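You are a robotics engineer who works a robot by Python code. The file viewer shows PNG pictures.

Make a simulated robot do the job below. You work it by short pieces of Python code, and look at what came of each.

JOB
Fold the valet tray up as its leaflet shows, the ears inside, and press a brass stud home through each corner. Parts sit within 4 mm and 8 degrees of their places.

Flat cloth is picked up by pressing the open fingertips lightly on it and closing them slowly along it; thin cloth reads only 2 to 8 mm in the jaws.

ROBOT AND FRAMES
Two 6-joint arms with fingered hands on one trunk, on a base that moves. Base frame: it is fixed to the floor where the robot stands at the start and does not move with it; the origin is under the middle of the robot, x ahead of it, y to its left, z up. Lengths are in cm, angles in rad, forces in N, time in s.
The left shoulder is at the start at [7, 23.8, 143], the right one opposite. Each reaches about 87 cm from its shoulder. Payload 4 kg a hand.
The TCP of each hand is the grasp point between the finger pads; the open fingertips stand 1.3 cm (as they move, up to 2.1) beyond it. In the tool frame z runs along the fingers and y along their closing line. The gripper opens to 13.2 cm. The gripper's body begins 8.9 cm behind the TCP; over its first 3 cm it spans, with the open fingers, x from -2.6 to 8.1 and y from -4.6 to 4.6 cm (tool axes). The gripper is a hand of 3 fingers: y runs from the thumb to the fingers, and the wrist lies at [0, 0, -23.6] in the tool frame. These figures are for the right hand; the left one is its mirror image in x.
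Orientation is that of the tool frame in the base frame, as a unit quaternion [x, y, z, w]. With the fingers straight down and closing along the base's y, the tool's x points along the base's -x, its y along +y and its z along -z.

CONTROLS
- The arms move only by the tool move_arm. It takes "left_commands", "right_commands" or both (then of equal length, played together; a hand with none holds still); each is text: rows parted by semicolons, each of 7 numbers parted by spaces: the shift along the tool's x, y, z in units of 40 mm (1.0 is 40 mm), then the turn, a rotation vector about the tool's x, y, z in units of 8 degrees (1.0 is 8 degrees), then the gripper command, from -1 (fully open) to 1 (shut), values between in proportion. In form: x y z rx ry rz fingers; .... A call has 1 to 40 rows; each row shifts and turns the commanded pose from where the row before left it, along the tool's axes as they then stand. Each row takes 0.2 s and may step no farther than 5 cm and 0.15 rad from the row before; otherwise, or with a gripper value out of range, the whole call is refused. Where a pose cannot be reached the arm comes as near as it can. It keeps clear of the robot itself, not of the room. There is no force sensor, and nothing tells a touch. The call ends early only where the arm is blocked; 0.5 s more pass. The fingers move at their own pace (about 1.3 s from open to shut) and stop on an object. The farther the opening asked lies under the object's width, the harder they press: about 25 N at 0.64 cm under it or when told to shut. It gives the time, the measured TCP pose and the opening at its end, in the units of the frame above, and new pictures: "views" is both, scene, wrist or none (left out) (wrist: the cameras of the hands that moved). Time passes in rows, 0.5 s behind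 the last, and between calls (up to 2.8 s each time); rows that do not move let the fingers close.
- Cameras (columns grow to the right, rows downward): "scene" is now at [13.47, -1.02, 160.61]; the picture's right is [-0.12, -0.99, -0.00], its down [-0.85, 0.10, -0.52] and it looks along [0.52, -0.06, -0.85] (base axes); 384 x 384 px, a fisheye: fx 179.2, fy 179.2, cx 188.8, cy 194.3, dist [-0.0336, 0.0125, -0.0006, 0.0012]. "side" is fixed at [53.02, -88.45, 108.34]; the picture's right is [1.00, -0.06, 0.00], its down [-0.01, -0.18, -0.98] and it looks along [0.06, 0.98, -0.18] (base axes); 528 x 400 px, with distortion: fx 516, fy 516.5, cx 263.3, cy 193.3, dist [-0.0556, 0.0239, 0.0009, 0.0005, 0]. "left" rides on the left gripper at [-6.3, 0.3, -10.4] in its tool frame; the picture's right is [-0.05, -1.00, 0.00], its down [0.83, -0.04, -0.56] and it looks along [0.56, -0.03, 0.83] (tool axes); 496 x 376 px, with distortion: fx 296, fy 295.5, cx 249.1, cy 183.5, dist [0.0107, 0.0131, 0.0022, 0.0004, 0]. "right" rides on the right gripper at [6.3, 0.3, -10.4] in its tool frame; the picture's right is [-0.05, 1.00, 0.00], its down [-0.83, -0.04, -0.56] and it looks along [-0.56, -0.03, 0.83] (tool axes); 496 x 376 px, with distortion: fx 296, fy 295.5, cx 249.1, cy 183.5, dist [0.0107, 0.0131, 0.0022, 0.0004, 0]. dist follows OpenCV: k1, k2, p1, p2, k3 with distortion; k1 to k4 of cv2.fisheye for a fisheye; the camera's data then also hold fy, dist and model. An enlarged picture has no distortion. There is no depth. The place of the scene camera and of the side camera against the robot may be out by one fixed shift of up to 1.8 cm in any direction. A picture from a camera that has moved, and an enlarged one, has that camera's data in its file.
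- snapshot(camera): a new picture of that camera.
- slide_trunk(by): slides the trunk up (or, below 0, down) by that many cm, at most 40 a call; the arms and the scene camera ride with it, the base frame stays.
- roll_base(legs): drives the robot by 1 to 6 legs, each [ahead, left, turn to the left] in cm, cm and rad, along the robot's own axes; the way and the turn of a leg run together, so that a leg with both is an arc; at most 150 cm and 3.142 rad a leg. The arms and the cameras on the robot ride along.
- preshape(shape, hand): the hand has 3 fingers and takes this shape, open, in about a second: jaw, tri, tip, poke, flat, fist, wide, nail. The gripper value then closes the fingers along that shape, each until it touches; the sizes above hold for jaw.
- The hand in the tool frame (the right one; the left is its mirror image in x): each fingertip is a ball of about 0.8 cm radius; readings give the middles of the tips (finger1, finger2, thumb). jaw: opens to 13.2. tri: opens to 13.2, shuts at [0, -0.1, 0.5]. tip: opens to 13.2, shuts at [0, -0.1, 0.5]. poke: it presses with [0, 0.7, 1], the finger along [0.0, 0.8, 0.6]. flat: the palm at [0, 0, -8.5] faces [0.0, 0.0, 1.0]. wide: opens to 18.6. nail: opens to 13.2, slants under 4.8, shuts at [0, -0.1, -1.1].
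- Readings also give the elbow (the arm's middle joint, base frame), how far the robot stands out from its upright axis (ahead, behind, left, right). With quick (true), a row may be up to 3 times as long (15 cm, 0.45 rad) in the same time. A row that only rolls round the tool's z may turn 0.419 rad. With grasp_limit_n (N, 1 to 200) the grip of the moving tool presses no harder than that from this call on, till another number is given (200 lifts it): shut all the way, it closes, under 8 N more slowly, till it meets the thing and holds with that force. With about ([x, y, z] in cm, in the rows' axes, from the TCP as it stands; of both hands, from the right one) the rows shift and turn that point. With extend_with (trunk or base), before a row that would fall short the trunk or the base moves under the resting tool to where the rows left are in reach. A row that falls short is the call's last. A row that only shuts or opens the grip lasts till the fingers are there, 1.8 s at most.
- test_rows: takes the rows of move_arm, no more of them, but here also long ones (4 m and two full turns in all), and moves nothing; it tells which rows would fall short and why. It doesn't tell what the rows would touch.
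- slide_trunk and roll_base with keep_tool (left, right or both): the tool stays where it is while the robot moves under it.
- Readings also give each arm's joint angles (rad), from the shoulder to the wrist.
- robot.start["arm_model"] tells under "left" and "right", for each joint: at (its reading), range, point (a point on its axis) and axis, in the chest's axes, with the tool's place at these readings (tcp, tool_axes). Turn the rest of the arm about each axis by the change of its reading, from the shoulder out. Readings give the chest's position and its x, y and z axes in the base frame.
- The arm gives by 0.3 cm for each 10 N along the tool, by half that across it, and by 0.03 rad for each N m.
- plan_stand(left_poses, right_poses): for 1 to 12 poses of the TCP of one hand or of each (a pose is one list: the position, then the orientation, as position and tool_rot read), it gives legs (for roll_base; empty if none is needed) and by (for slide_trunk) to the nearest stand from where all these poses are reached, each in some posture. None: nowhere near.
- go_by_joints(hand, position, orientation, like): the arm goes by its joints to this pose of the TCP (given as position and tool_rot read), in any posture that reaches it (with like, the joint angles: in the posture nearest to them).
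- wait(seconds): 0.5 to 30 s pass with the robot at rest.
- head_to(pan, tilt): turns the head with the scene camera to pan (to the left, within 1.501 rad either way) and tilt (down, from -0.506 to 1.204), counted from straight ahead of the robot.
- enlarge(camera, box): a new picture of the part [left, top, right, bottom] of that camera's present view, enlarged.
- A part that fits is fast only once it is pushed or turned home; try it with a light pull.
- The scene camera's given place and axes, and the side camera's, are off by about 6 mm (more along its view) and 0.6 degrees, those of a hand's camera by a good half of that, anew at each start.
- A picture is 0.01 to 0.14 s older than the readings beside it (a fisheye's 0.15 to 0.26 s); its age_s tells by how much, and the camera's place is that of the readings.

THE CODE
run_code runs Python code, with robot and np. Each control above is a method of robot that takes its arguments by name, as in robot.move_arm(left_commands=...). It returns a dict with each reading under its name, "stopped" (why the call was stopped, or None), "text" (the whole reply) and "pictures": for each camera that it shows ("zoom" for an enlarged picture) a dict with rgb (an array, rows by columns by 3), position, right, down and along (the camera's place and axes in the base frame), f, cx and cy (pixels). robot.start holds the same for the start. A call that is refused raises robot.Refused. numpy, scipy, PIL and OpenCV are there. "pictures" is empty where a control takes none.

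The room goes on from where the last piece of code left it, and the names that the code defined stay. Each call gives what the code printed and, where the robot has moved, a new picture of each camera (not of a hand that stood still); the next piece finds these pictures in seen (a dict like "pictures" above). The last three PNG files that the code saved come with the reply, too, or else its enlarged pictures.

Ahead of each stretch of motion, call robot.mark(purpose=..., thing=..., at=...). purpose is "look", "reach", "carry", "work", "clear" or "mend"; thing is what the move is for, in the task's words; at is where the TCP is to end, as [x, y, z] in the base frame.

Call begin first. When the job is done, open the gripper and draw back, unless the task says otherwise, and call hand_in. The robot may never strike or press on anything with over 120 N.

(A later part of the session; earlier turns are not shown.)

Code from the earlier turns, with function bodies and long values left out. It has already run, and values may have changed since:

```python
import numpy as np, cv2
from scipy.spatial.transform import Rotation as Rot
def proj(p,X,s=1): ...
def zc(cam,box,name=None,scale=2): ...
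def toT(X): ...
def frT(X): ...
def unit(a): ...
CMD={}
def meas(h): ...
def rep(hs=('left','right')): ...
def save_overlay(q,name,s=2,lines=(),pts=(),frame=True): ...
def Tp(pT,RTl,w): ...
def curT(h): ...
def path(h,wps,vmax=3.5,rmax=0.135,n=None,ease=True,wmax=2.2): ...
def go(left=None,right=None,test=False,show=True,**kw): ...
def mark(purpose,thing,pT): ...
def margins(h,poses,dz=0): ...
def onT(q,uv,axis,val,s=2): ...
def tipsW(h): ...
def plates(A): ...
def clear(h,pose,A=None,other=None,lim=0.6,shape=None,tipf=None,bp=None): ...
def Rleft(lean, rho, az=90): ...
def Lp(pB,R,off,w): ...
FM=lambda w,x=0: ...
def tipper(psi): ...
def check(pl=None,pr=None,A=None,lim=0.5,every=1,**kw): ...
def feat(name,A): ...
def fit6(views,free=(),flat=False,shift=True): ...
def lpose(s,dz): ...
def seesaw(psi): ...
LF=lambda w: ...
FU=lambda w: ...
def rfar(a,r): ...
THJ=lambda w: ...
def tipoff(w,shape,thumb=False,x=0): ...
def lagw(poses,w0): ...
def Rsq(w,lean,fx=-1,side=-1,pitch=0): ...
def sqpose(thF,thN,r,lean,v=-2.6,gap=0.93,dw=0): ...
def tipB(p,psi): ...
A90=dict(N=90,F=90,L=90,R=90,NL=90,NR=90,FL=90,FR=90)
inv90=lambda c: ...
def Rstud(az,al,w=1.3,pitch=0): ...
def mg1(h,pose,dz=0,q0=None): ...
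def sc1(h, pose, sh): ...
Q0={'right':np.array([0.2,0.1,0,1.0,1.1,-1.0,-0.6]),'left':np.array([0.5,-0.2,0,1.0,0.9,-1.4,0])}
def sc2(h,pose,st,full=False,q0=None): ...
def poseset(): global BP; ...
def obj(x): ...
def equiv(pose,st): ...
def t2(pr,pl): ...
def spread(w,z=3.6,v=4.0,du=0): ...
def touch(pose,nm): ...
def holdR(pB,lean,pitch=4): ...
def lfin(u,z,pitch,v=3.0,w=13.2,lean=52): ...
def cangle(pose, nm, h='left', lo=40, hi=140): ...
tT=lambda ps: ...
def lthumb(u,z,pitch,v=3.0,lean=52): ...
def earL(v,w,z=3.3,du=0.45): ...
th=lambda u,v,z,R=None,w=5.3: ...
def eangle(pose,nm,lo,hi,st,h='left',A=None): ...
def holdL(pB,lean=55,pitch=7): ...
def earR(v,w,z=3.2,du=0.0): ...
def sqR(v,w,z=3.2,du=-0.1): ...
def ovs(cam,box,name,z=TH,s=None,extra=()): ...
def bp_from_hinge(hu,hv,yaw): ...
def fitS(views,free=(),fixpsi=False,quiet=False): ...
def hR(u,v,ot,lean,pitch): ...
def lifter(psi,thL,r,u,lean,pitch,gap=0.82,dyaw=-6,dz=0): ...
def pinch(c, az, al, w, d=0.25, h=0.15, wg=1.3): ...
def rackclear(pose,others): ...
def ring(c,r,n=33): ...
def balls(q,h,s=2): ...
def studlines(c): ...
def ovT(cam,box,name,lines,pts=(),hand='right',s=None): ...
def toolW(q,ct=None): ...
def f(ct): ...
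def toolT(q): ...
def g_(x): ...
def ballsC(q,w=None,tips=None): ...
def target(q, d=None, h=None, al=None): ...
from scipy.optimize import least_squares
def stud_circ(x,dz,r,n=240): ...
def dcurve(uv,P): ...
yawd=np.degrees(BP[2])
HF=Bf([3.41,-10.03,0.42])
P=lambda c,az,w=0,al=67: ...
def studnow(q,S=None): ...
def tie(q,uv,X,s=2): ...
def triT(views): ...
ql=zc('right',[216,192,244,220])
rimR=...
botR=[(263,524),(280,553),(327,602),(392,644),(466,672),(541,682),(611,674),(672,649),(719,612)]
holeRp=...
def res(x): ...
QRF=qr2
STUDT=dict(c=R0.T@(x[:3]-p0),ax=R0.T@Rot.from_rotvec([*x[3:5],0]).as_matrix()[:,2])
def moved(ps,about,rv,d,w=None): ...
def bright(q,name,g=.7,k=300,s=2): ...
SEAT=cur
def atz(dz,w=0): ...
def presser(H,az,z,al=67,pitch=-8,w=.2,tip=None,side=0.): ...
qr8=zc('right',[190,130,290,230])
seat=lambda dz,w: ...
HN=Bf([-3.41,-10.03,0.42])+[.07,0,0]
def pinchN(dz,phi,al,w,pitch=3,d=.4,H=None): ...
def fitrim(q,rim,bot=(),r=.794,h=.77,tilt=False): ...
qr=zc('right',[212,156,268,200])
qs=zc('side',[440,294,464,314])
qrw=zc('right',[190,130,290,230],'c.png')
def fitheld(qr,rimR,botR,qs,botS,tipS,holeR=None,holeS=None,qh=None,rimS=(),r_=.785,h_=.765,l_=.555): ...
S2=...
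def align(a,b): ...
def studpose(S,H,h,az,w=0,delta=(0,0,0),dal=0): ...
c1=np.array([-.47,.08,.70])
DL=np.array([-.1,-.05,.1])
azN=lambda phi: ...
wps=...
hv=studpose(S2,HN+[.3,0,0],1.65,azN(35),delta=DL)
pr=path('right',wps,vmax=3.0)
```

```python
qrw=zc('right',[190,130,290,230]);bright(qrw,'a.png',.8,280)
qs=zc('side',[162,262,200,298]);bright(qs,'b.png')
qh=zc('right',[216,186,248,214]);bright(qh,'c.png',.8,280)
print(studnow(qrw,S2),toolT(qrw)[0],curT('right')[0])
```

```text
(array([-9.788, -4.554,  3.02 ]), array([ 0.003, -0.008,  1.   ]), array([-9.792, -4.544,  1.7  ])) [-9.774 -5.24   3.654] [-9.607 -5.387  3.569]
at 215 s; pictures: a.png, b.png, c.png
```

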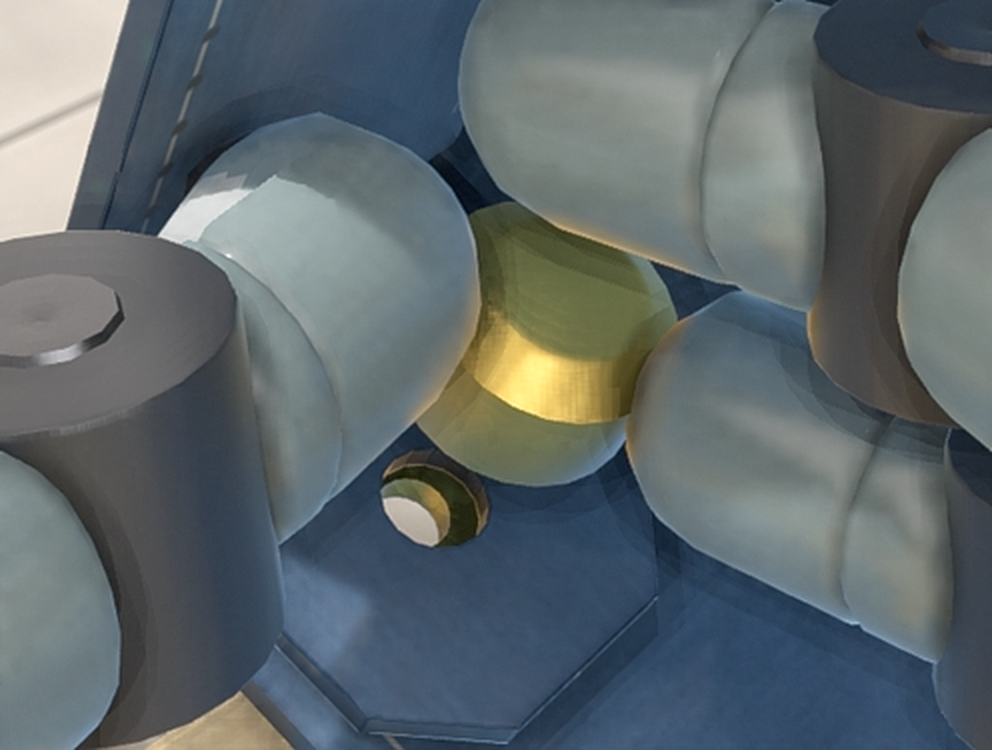

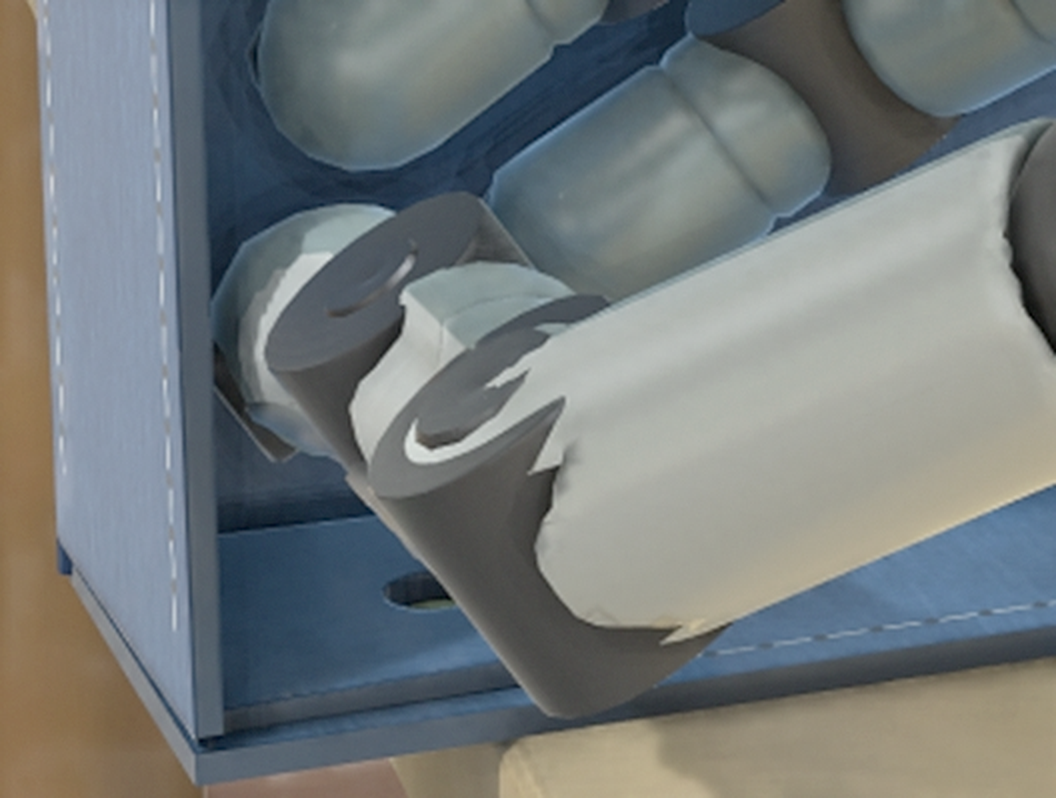

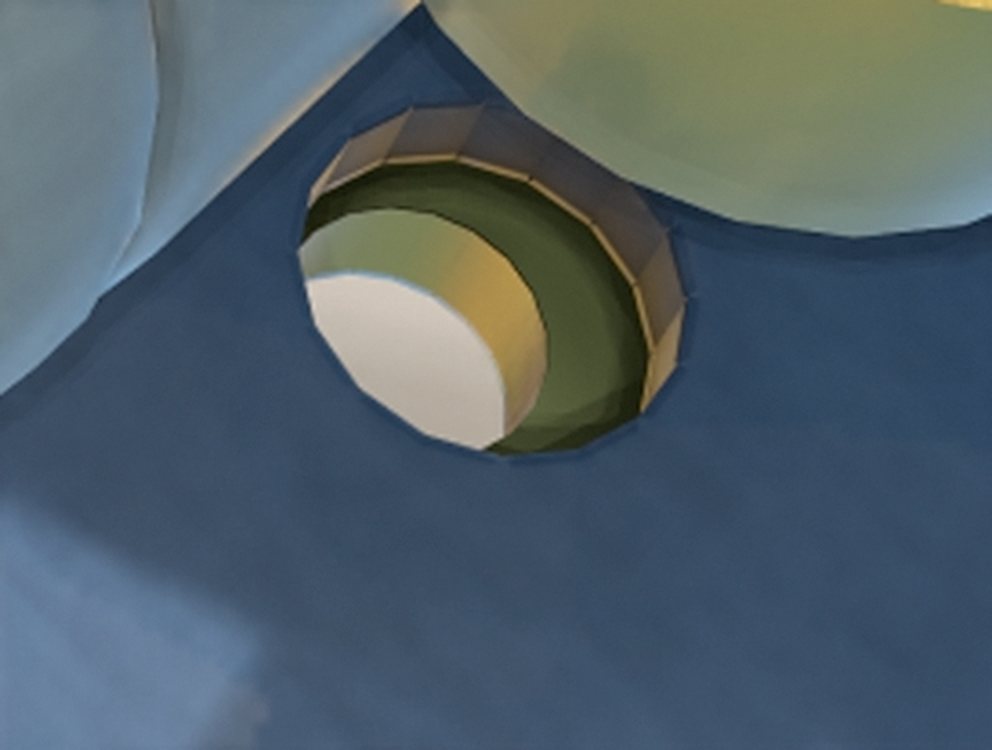

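```python
qr=zc('right',[212,156,268,200]);bright(qr,'a.png',.8,280)
holeP=[(298,250),(310,195),(352,140),(412,108),(485,103),(670,230),(687,297),(679,365),(641,415),(580,450),(503,457),(425,433),(360,388),(315,325)]
def fithole(q,P_,z=None,r=.384):
    H0=onT(q,np.mean(P_,0),2,.55)
    f=lambda x:np.r_[dcurve(proj(q,frT(ring(x,r,200)),2),P_)/3,[] if z is None else [(x[2]-z)/.01]]
    s=least_squares(f,H0,x_scale=.1);return s.x,np.round(s.fun,1)
print(fithole(qh,holeP));print('far ref',fithole(ql,holeRp))
H,_=fithole(qh,holeP)
G=onT(qh,(420,325),2,H[2]-.3);print(G,G-H)
save_overlay(qh,'b.png',2,[ring(H,.384),ring(H-[0,0,.24],.384),ring(G,.244),ring(G-[0,0,.26],.244)])
```

```text
(array([-9.832, -4.559,  0.605]), array([ 0.6,  0.1, -0.5, -0.2, -0.3,  0.4, -0. ,  0.7, -0.4, -0.2, -0.2, -0.5,  0. ,  0.4]))
far ref (array([-3.044, -4.306,  0.627]), array([-0.2,  1.4,  0.4,  0.5,  0.8, -0.2, -1.2, -1.4, -0.9,  1.3,  1.4,  0.6, -0. ,  0. , -1.5, -1.3]))
[-9.908 -4.568  0.305] [-0.076 -0.009 -0.3  ]
at 215 s; pictures: a.png, b.png
```

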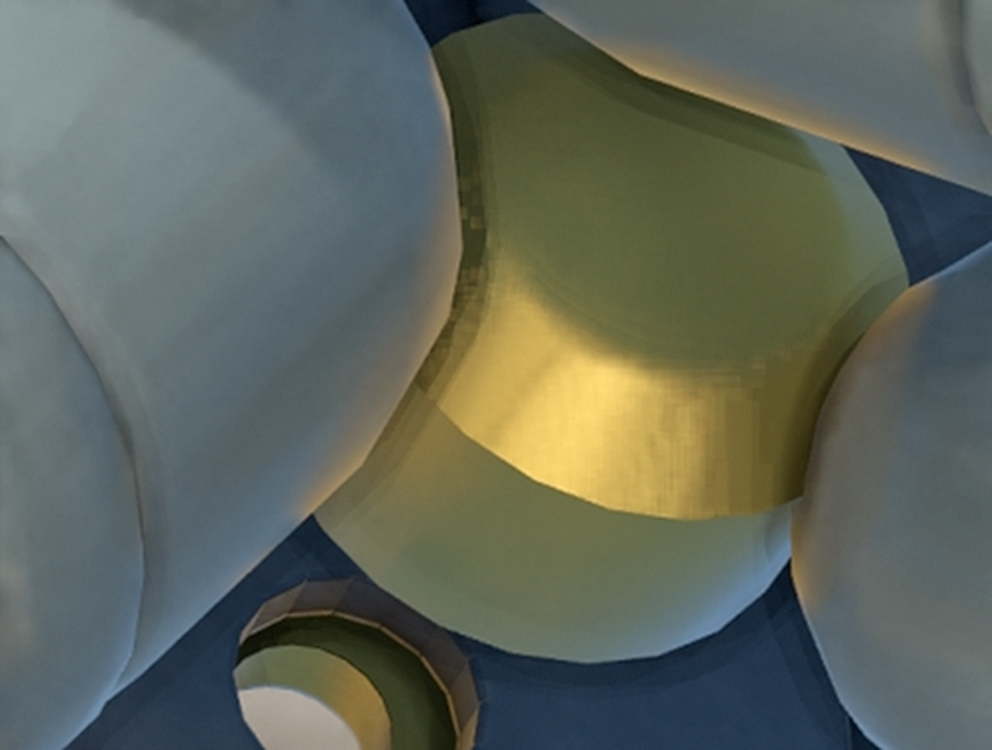

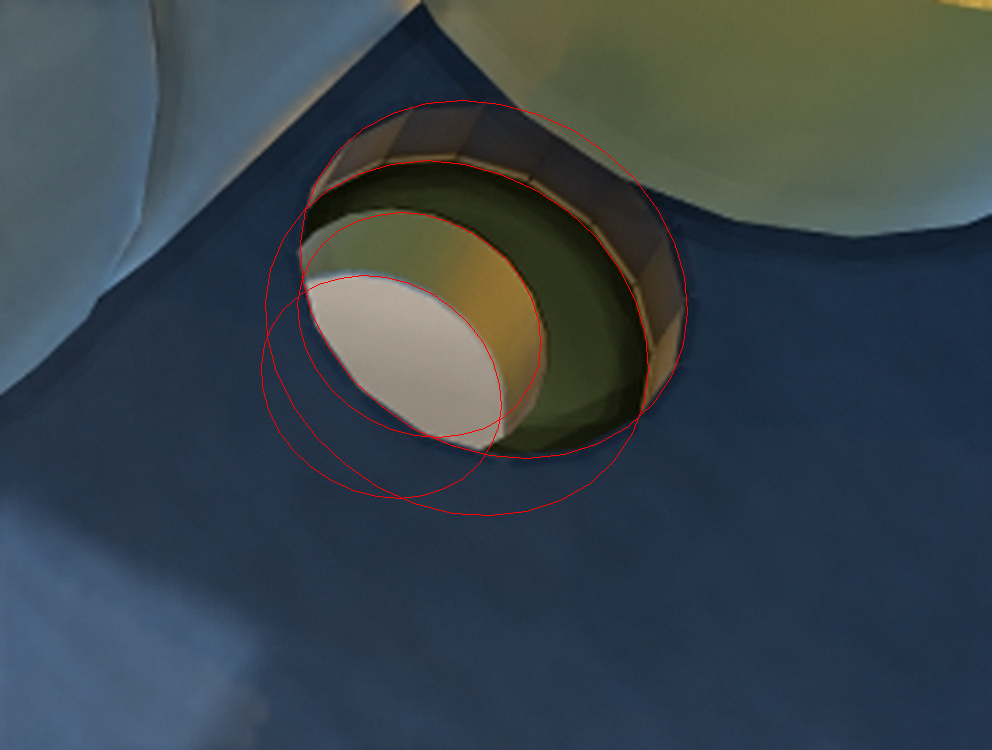

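```python
def fitR(q,rimR,botR,r_=.785,h_=.765,l_=.555,prior=None):
    c0,Q=target(q)
    def res(st):
        r=list(dcurve(proj(q,frT(stud_circ(st,0,r_)),2),rimR)/2)+list(dcurve(proj(q,frT(stud_circ(st,-h_,r_)),2),botR)/2)
        return np.array(r)
    s=least_squares(res,[*c0,0,0],x_scale=.1);x=s.x;ax=Rot.from_rotvec([*x[3:5],0]).as_matrix()[:,2];tip=x[:3]-ax*(h_+l_)
    p0,R0=toolT(q);S=dict(c=R0.T@(x[:3]-p0),ax=R0.T@ax)
    print('rim',x[:3],'tilt rv',np.degrees(x[3:5]),'tip',tip,'res',np.round(s.fun,1));return S,x,tip
S2b,x,tip=fitR(qr,[(416,387),(466,435),(535,480),(611,509),(688,520),(760,514),(800,498),(909,283),(903,255),(882,200),(845,150),(540,13),(495,20),(435,45)],[(315,515),(345,556),(382,592),(450,631),(522,655),(598,663),(665,654),(722,629),(770,588)])
print(S2b,'D hole',H-tip,'D grommet',G-tip)
_,xf,tipf=fitR(QRF,rimR,botR);Hf,_=fithole(ql,holeRp);print('far check D',Hf-tipf,'(joint fit gave -0.063 -0.169 -1.437)')
```

```text
rim [-9.822 -4.55   2.994] tilt rv [ 0.153 -0.376] tip [-9.814 -4.547  1.674] res [ 0.2 -0.2 -0.2 -0.1  0.   0.9 -0.2 -0.6 -0.2  0.7 -0.7 -0.1  0.3  0.4 -1.1  0.3  1.3 -0.  -0.6 -0.6 -0.1  0.1  0.8]
{'c': array([-0.505,  0.174,  0.793]), 'ax': array([ 0.843,  0.379, -0.38 ])} D hole [-0.018 -0.012 -1.07 ] D grommet [-0.094 -0.022 -1.37 ]
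rim [-2.918 -4.18   3.399] tilt rv [2.195 2.402] tip [-2.973 -4.13   2.081] res [ 0.1 -0.1 -0.3  0.   0.3  0.8 -0.  -0.4 -0.7 -0.4  0.1 -0.7  0.6  0.9  0.2 -1.3  0.3  0.7 -0.  -0.4 -0.6 -0.4  0.1  1.5]
far check D [-0.071 -0.177 -1.454] (joint fit gave -0.063 -0.169 -1.437)
at 215 s; pictures: none, as the robot has not moved
```

```python
cur=curT('right');axc=cur[0]+cur[1]@S2b['c']
steps=[(.3,.5,1),(.7,1,2.2),(1.0,1,3),(1.3,1,3),(1.55,1,3),(1.72,1,3)]
pr=[Tp(*moved(cur,axc,[0,0,yw],[-.085*f,-.02*f,-d])) for d,f,yw in steps]
print(margins('right',pr));go(right=pr,test=True)
mark('work','second brass stud into the near lower hole',tT(pr[-1])[0])
r=go(right=pr)
```

```text
{'err': np.float64(0.0), 'j2': np.float64(0.236), 'lim': [1.6, 0.43, 0.69, 1.84, 0.02, 1.98], 'step': np.float64(0.05), 'qend': [0.51, 0.03, 0.73, 0.97, -1.97, -1.02]}
6 rows: every row is in reach
right fingertips at the last pose, as now bent (base frame): [[42.9, -8.6, 80.9], [44.4, -7.5, 79.2], [42.9, -9.7, 79.3]]
right T [-9.574 -5.457  1.98 ] err [ 0.082 -0.053  0.131] rot err deg [ 0.4   -0.25  -0.046] w 0.4 tips [[1.24, 0.49, 0.39], [-1.23, 1.48, 0.43], [0.02, -1.13, 0.38]] q [0.496, 0.035, 0.0, 0.756, 0.979, -1.972, -1.018]
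t 216.3 chest [2.33, -17.64, 128.65] base [2.49, -17.83, 0.388]
at 216 s; pictures: scene, right, side
```

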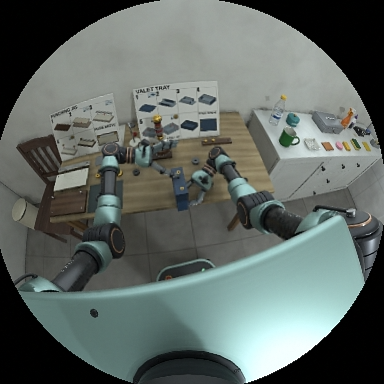

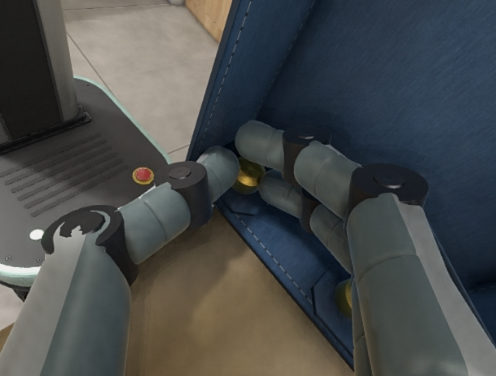

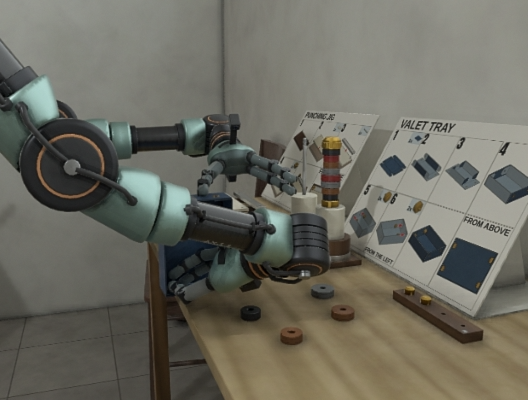

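```python
qrw2=zc('right',[190,130,290,230]);bright(qrw2,'a.png',.8,280)
qs=zc('side',[162,262,200,298]);bright(qs,'b.png')
print(studnow(qrw2,S2b),toolT(qrw2)[0],curT('right')[0])
E=[onT(qrw,uv,2,H[2]) for uv in ((368,719),(520,727),(656,597))];print(E)
```

```text
(array([-9.855, -4.599,  1.234]), array([-0.012, -0.003,  1.   ]), array([-9.84 , -4.596, -0.086])) [-9.774 -5.286  1.894] [-9.656 -5.404  1.849]
[array([-8.924, -6.03 ,  0.605]), array([-8.274, -5.244,  0.605]), array([-8.369, -3.762,  0.605])]
at 216 s; pictures: a.png, b.png
```

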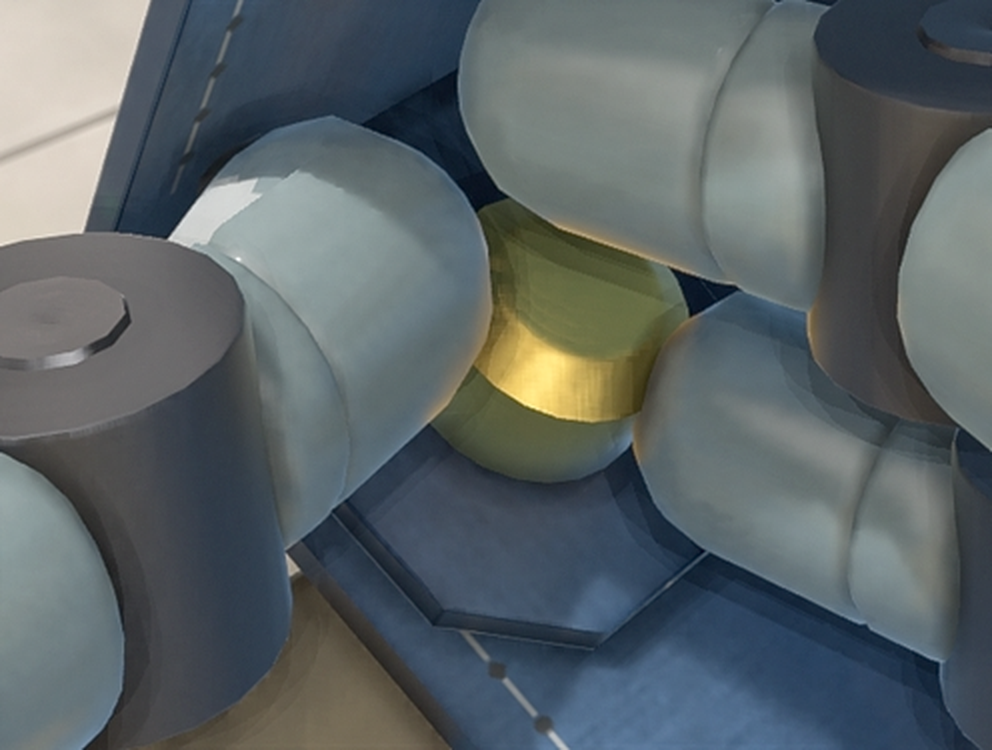

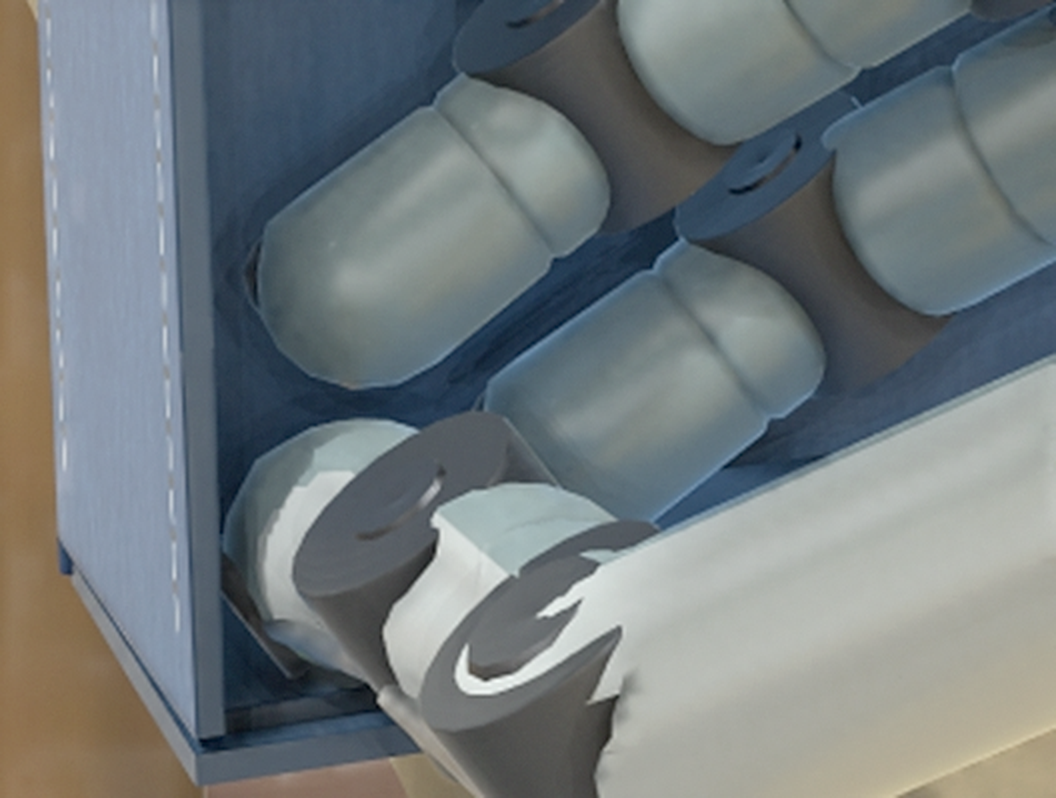

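```python
qr=zc('right',[212,156,268,200]);bright(qr,'a.png',.8,280)
# camera shift between the two pictures from the ear's corners (depth from the side view's 1.70 cm)
for dz in (-.15,0,.15):
    e2=[onT(qrw2,uv,2,H[2]+dz) for uv in ((443,610),(601,631))];print(dz,e2[0]-E[0],e2[1]-E[1],np.linalg.norm(e2[0]-e2[1]),np.linalg.norm(E[0]-E[1]))
```

```text
-0.15 [ 0.046 -0.004 -0.15 ] [ 0.025 -0.047 -0.15 ] 0.9734323028462114 1.0202613009757497
0 [ 0.075 -0.09  -0.   ] [ 0.045 -0.144  0.   ] 0.9601126212493761 1.0202613009757497
0.15 [ 0.103 -0.177  0.15 ] [ 0.065 -0.24   0.15 ] 0.9467929396525424 1.0202613009757497
at 216 s; pictures: a.png
```

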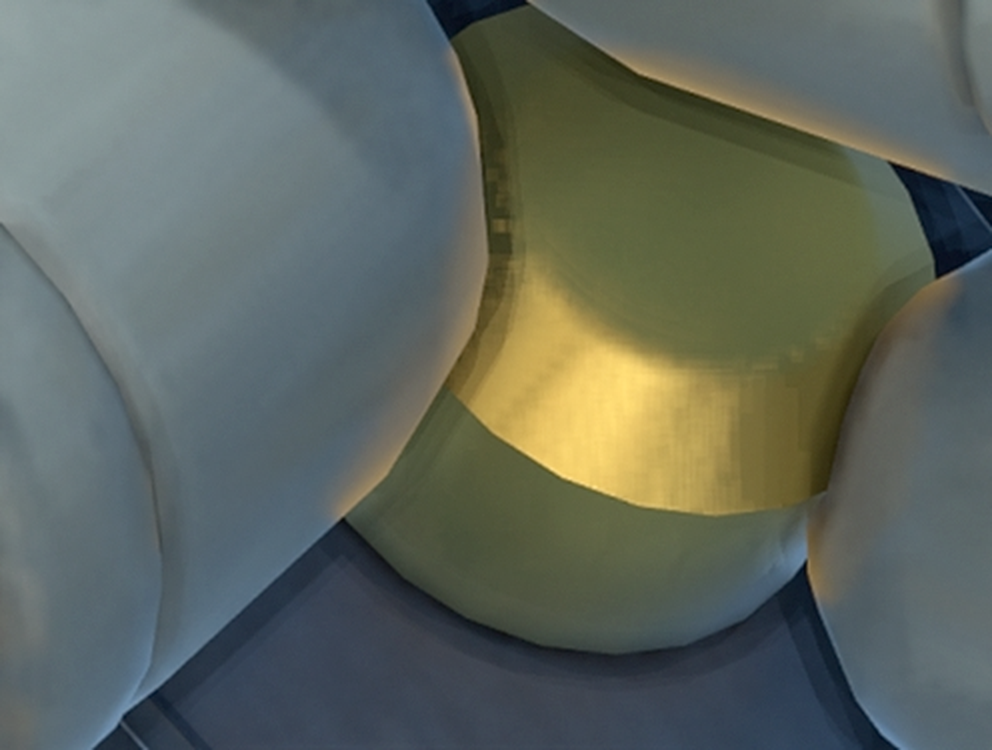

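```python
cur=curT('right');AX=cur[0]+cur[1]@S2b['c'];print('stud rim, command frame',AX,'HN',HN)
def presser2(H,az,z,pitch,al=67,w=-1.3): 
    p,R,_=presser(H,az,z,al,pitch,tip=[-1.2,.15,.33]);return (p,R,w)
for phi in (35,28,20):
  for pitch in (3,-4):
    pp=presser2(HN,azN(phi),2.2,pitch)
    try: c=clear('right',Tp(*pp),A90,CMD['left'],1.0,tipf=inv90)
    except Exception as e: c={'e':[str(e)]}
    print(phi,pitch,{k:v[0] for k,v in c.items()},mg1('right',Tp(*presser2(HN,azN(phi),2.8,pitch)),0,Q0['right']))
print(toT(tipsW('left')),toT(meas('left')[0])-curT('left')[0])
```

```text
stud rim, command frame [-9.74  -4.722  1.184] HN [-9.821 -4.655  0.42 ]
35 3 {'wallN': (-0.15, 'f+ tip'), 'earNR': (0.91, 'f- nail')} e0.0 j2 +0.22 lim 0.02 q[0.39, 0.04, 0.98, 1.05, -1.99, -0.88]
35 -4 {'base': (0.97, 'f+ nail'), 'wallN': (-0.03, 'f+ nail'), 'earNR': (0.91, 'f- nail')} e0.3 j2 +0.22 lim 0.00 q[0.43, 0.03, 0.91, 1.02, -2.01, -0.8]
28 3 {'base': (0.95, 'f+ nail'), 'wallN': (-0.12, 'f+ tip'), 'earNR': (0.91, 'f- nail')} e0.0 j2 +0.22 lim 0.09 q[0.3, 0.07, 1.11, 1.14, -1.91, -0.78]
28 -4 {'base': (0.82, 'f+ nail'), 'wallN': (0.05, 'th nail'), 'earNR': (0.91, 'f- nail')} e0.0 j2 +0.22 lim 0.06 q[0.34, 0.05, 1.05, 1.1, -1.95, -0.69]
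20 3 {'base': (0.78, 'f+ nail'), 'wallN': (-0.22, 'th dip'), 'earNR': (0.91, 'f- nail')} e0.0 j2 +0.24 lim 0.20 q[0.2, 0.09, 1.25, 1.21, -1.81, -0.69]
20 -4 {'base': (0.68, 'f+ nail'), 'wallN': (-0.07, 'th dip'), 'earNR': (0.91, 'f- nail')} e0.0 j2 +0.23 lim 0.16 q[0.24, 0.08, 1.19, 1.19, -1.85, -0.59]
[[ 9.822 -5.845 17.479]
 [ 9.886 -5.082 15.171]
 [-4.777 -4.025 15.945]] [ 0.086 -0.038  0.152]
at 216 s; pictures: none, as the robot has not moved
```

```python
for phi in (32,28,24):
  for pitch in (-8,-14,-20):
    pp=presser2(HN+[.1,0,0],azN(phi),2.2,pitch);c=clear('right',Tp(*pp),A90,CMD['left'],1.0,tipf=inv90)
    print(phi,pitch,{k:v[0] for k,v in c.items()},mg1('right',Tp(*presser2(HN,azN(phi),2.7,pitch)),0,Q0['right'])[:24])
```

```text
32 -8 {'base': (0.83, 'f+ nail'), 'wallN': (0.2, 'th nail'), 'earNR': (0.91, 'f- nail')} e0.0 j2 +0.22 lim 0.00 q
32 -14 {'base': (0.72, 'f+ nail'), 'wallN': (0.29, 'th nail'), 'earNR': (0.93, 'f- nail')} e0.4 j2 +0.22 lim 0.00 q
32 -20 {'base': (0.61, 'f+ nail'), 'wallN': (0.39, 'th nail'), 'earNR': (0.94, 'f- tip')} e0.6 j2 +0.23 lim 0.00 q
28 -8 {'base': (0.76, 'f+ nail'), 'wallN': (0.2, 'th nail'), 'earNR': (0.91, 'f- nail')} e0.0 j2 +0.22 lim 0.04 q
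28 -14 {'base': (0.66, 'f+ nail'), 'wallN': (0.29, 'th nail'), 'earNR': (0.93, 'f- nail')} e0.0 j2 +0.22 lim 0.02 q
28 -20 {'base': (0.57, 'f+ nail'), 'wallN': (0.4, 'th nail'), 'earNR': (0.94, 'f- tip')} e0.0 j2 +0.23 lim 0.00 q
24 -8 {'base': (0.69, 'f+ nail'), 'wallN': (0.21, 'th nail'), 'earNR': (0.91, 'f- nail')} e0.0 j2 +0.22 lim 0.09 q
24 -14 {'base': (0.61, 'f+ nail'), 'wallN': (0.31, 'th nail'), 'earNR': (0.93, 'f- nail')} e0.0 j2 +0.22 lim 0.06 q
24 -20 {'base': (0.53, 'f+ nail'), 'wallN': (0.42, 'th nail'), 'earNR': (0.94, 'f- tip')} e0.0 j2 +0.23 lim 0.04 q
at 216 s; pictures: none, as the robot has not moved
```

```python
a_=np.radians(azN(38));nn=np.array([np.cos(a_),np.sin(a_),0]);LL=np.array([-np.sin(a_),np.cos(a_),0])
op=[Tp(cur[0]+.1*LL+.1*nn+[0,0,.08],cur[1],1.3),Tp(cur[0]+.15*LL+.25*nn+[0,0,.2],cur[1],1.3),Tp(*moved(cur,AX,[0,0,-2],.2*LL+.5*nn+[0,0,.7],1.3)),Tp(*moved(cur,AX,[0,0,-4],.2*LL+.6*nn+[0,0,1.25],1.3))]
HNc=np.array([-9.76,-4.68,.42])
hv=presser2(HNc,azN(28),2.75,-12,w=0)
CM=dict(CMD);CMD['right']=list(op[-1]);mv=path('right',[hv],n=4);CMD['right']=CM['right']
mv=[(p[0],p[1],0) for p in mv]
check(None,op+[(p[0],p[1],w) for p,w in zip(mv,(.9,.2,-.5,-1))],A90,tipf=inv90,lim=.3);go(right=op+mv,test=True)
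for ps,w in zip(op+mv,(1.3,)*4+(.9,.2,-.5,-1)):
    p,R,_=tT(ps);print([np.round(p+R@np.array(t)-HNc,2).tolist() for t in ([-1.2,.8+w/2,.5],[0,-.9-w/2,.4])])
```

```text
0 right {'wallN': (0.03, 'th nail'), 'endR': (0.06, 'th nail'), 'earNR': (-0.11, 'th nail')}
1 right {'wallN': (0.18, 'th nail'), 'endR': (0.2, 'th nail'), 'earNR': (0.01, 'th nail')}
4 right {'wallN': (0.27, 'th nail')}
5 right {'wallN': (0.1, 'th nail')}
6 right {'wallN': (0.05, 'th nail')}
7 right {'wallN': (0.1, 'th nail')}
R {'err': np.float64(0.0), 'j2': np.float64(0.221), 'lim': [1.55, 0.43, 0.68, 1.79, 0.03, 1.98], 'step': np.float64(0.12), 'qend': [0.4, 0.04, 0.96, 1.07, -1.98, -0.6]}
8 rows: every row is in reach
right fingertips at the last pose, as now bent (base frame): [[42.5, -7.8, 83.0], [43.9, -7.2, 80.9], [42.2, -9.1, 81.7]]
[[1.48, 0.63, 0.86], [-0.92, -1.54, 0.76]]
[[1.61, 0.55, 0.98], [-0.78, -1.62, 0.88]]
[[1.84, 0.34, 1.48], [-0.63, -1.74, 1.38]]
[[1.92, 0.22, 2.03], [-0.62, -1.78, 1.93]]
[[1.64, 0.2, 2.03], [-0.67, -1.49, 2.19]]
[[1.0, 0.26, 2.11], [-0.85, -0.88, 2.73]]
[[0.39, 0.26, 2.22], [-0.91, -0.35, 3.13]]
[[0.02, 0.22, 2.29], [-0.87, -0.04, 3.32]]
at 216 s; pictures: scene, side
```

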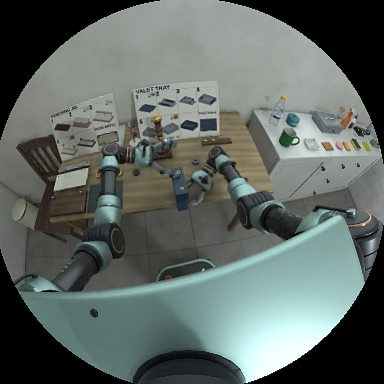

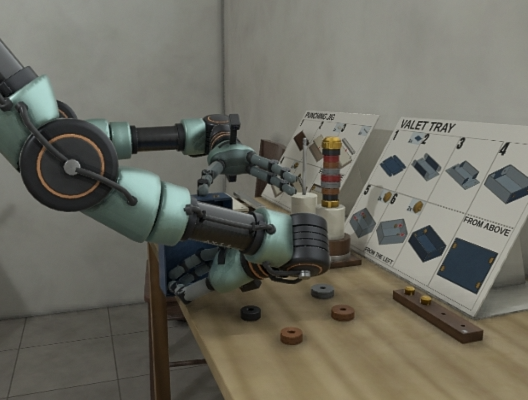

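```python
op[-1]=Tp(*moved(cur,AX,[0,0,-4],.2*LL+.6*nn+[0,0,1.4],1.3))
CM=dict(CMD);CMD['right']=list(op[-1]);mv=path('right',[hv],n=3);CMD['right']=CM['right'];mv=[(p[0],p[1],0) for p in mv]
mark('reach','second brass stud head, to press it home',hv[0])
r=go(right=op+[(op[-1][0],op[-1][1],0)]+mv,grasp_limit_n=12)
```

```text
right T [-10.064  -4.779   3.99 ] err [ 0.048 -0.009  0.04 ] rot err deg [0.313 0.041 0.065] w 0.0 tips [[1.21, 0.36, 0.41], [-1.24, 0.31, 0.41], [0.05, -0.35, 0.3]] q [0.393, 0.042, 0.0, 0.974, 1.08, -1.984, -0.593]
t 219.0 chest [2.39, -17.61, 128.64] base [2.49, -17.82, 0.388]
at 219 s; pictures: scene, right, side
```

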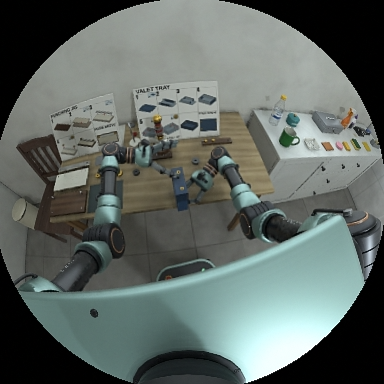

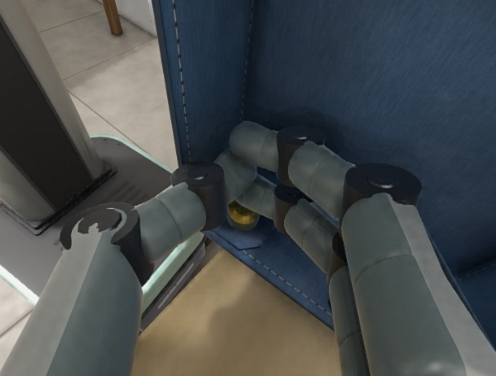

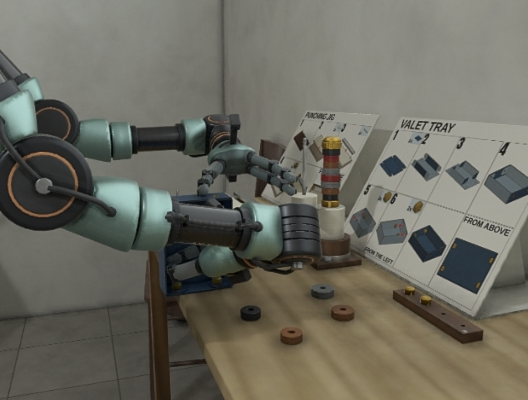

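```python
qrw2=zc('right',[195,140,295,240]);bright(qrw2,'a.png',.8,280)
qs=zc('side',[162,262,200,298]);bright(qs,'b.png')
print(toT(tipsW('right'))-HNc,toolT(qrw2)[0],curT('right')[0])
```

```text
[[-0.663  0.682  4.581]
 [ 0.141  0.15   2.328]
 [-0.752 -0.079  3.452]] [-10.179  -4.607   4.098] [-10.112  -4.771   3.95 ]
at 219 s; pictures: a.png, b.png
```

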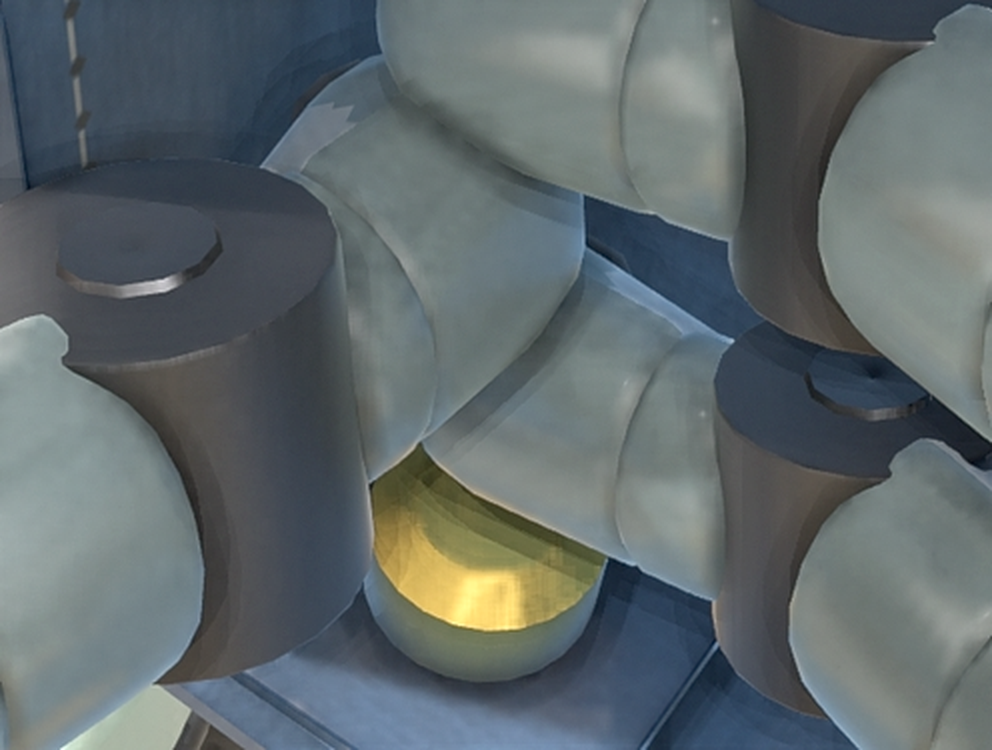

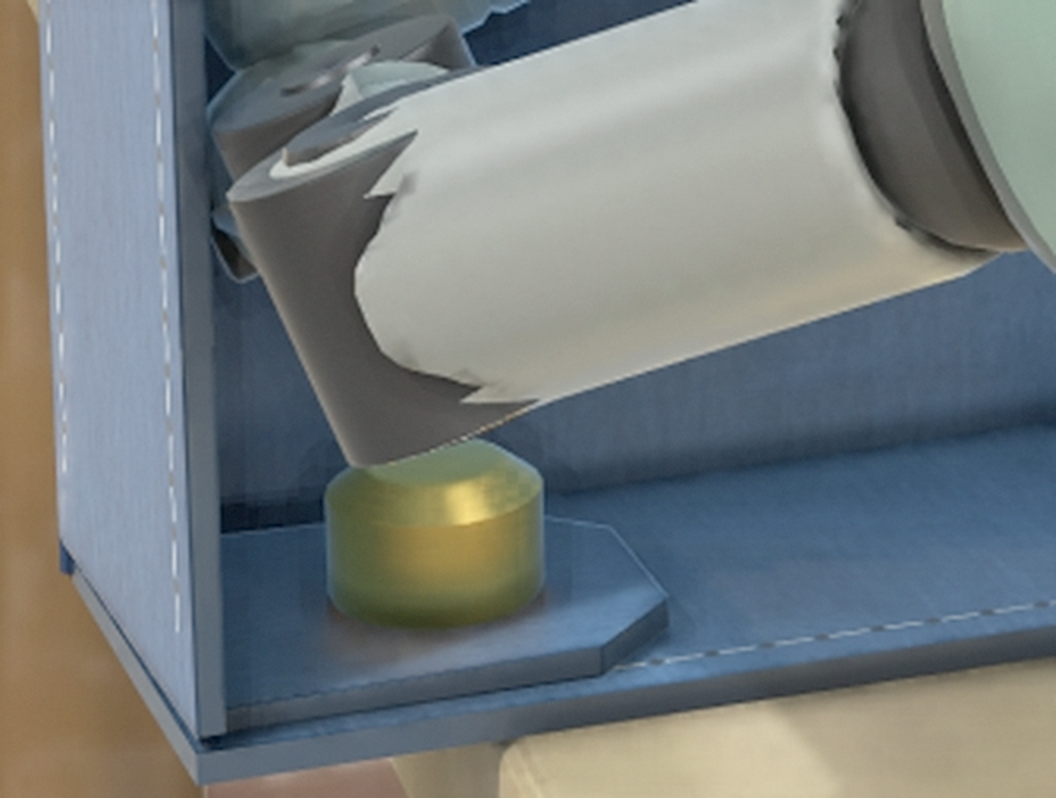

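```python
def ballvs(q,rim,bot,tips):
    x,res,_=fitrim(q,rim,bot,r=.785,h=.765);p,R=toolT(q);b=p+R@np.array(tips);print('stud',x[:3],'ball-stud',b-x[:3],np.abs(res).max());return x,b
x,b=ballvs(qrw2,[(372,530),(385,572),(420,607),(465,628),(510,631),(555,617),(590,590),(605,562)],[(365,585),(380,630),(420,665),(475,682),(530,674),(575,642),(597,600)],[-1.24,.31,.41])
save_overlay(qrw2,'a.png',2,ballsC(qrw2)+[stud_circ(x,0,.785),stud_circ(x,.24,.5)])
x,b=ballvs(qr8,[(455,540),(468,585),(505,628),(555,657),(605,661),(650,645),(675,618),(470,492)],[(433,605),(445,650),(480,690),(540,712),(595,702),(640,672)],[-1.17,.49,.48])
save_overlay(qr8,'b.png',2,ballsC(qr8,tips=[[1.21,0.56,0.45],[-1.17,0.49,0.48],[0.0,-0.56,0.43]])+[stud_circ(x,0,.785),stud_circ(x,.24,.5)])
```

```text
stud [-9.804 -4.597  1.304] ball-stud [0.068 0.242 1.552] 2.0
stud [-3.002 -4.347  1.316] ball-stud [-0.07   0.064  1.453] 4.2
at 219 s; pictures: a.png, b.png
```

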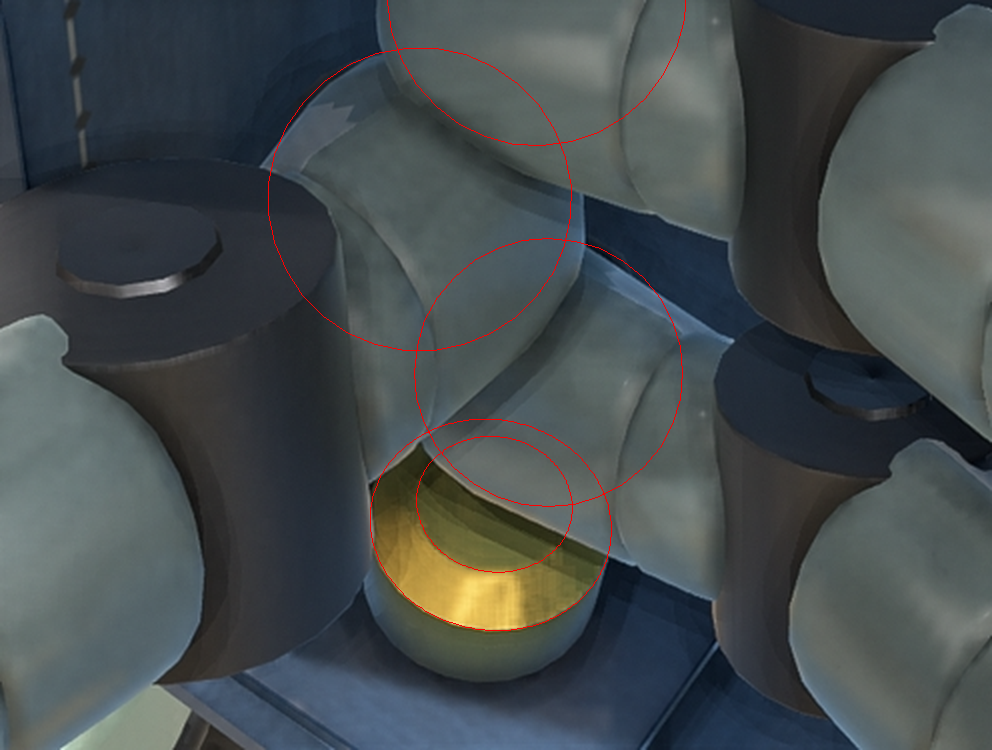

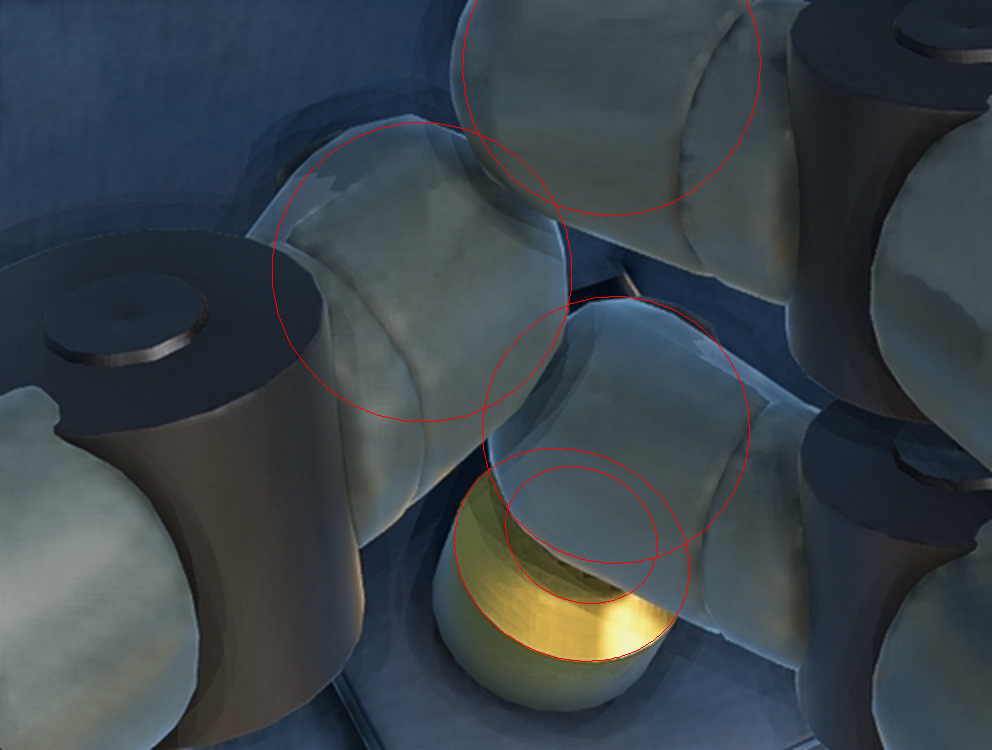

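```python
cur=curT('right')
pr=[Tp(cur[0]+[0.03,-.18,-d],cur[1],0) for d in (.25,.55,.8,1.0,1.15)]
mark('work','second brass stud: press it home',tT(pr[-1])[0])
r=go(right=pr)
```

```text
right T [-10.087  -4.887   3.36 ] err [-0.005  0.063  0.56 ] rot err deg [ 0.875 -0.152  0.109] w 0.0 tips [[1.21, 0.36, 0.41], [-1.28, 0.15, 0.43], [0.05, -0.35, 0.3]] q [0.414, 0.044, 0.0, 0.909, 1.072, -1.969, -0.637]
t 220.5 chest [2.22, -17.74, 128.79] base [2.49, -17.82, 0.388]
at 220 s; pictures: scene, right, side
```

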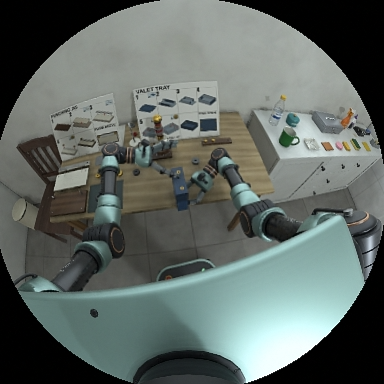

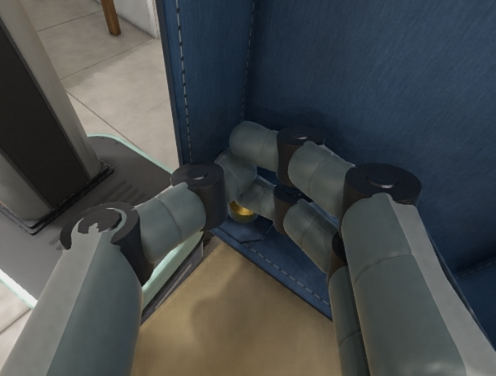

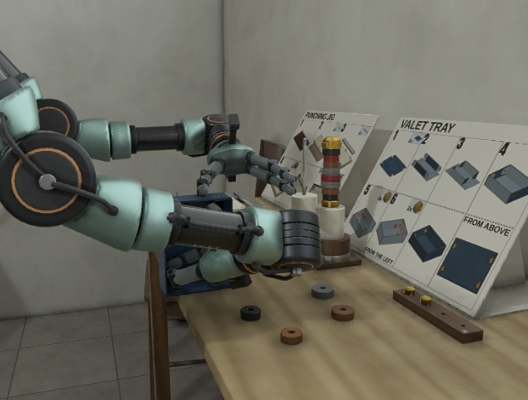

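```python
qrw2=zc('right',[195,140,295,240]);bright(qrw2,'a.png',.8,280)
qs=zc('side',[162,262,200,298]);bright(qs,'b.png')
print(toT(tipsW('right'))-HNc,toolT(qrw2)[0],curT('right')[0]);rep(('left',))
```

```text
[[-0.69   0.564  3.958]
 [ 0.002 -0.037  1.633]
 [-0.775 -0.186  2.821]] [-10.204  -4.663   3.272] [-10.082  -4.951   2.8  ]
left T [ 2.512 -4.271 16.18 ] err [ 0.02  -0.08   0.102] rot err deg [-0.073  0.597  0.268] w 13.19 tips [[-1.27, 7.39, 0.66], [1.16, 7.32, 0.59], [-0.01, -7.4, 0.5]] q [0.55, -0.178, 0.0, 1.038, 1.127, -1.644, -0.031]
t 220.5 chest [2.22, -17.74, 128.79] base [2.49, -17.82, 0.388]
at 220 s; pictures: a.png, b.png
```

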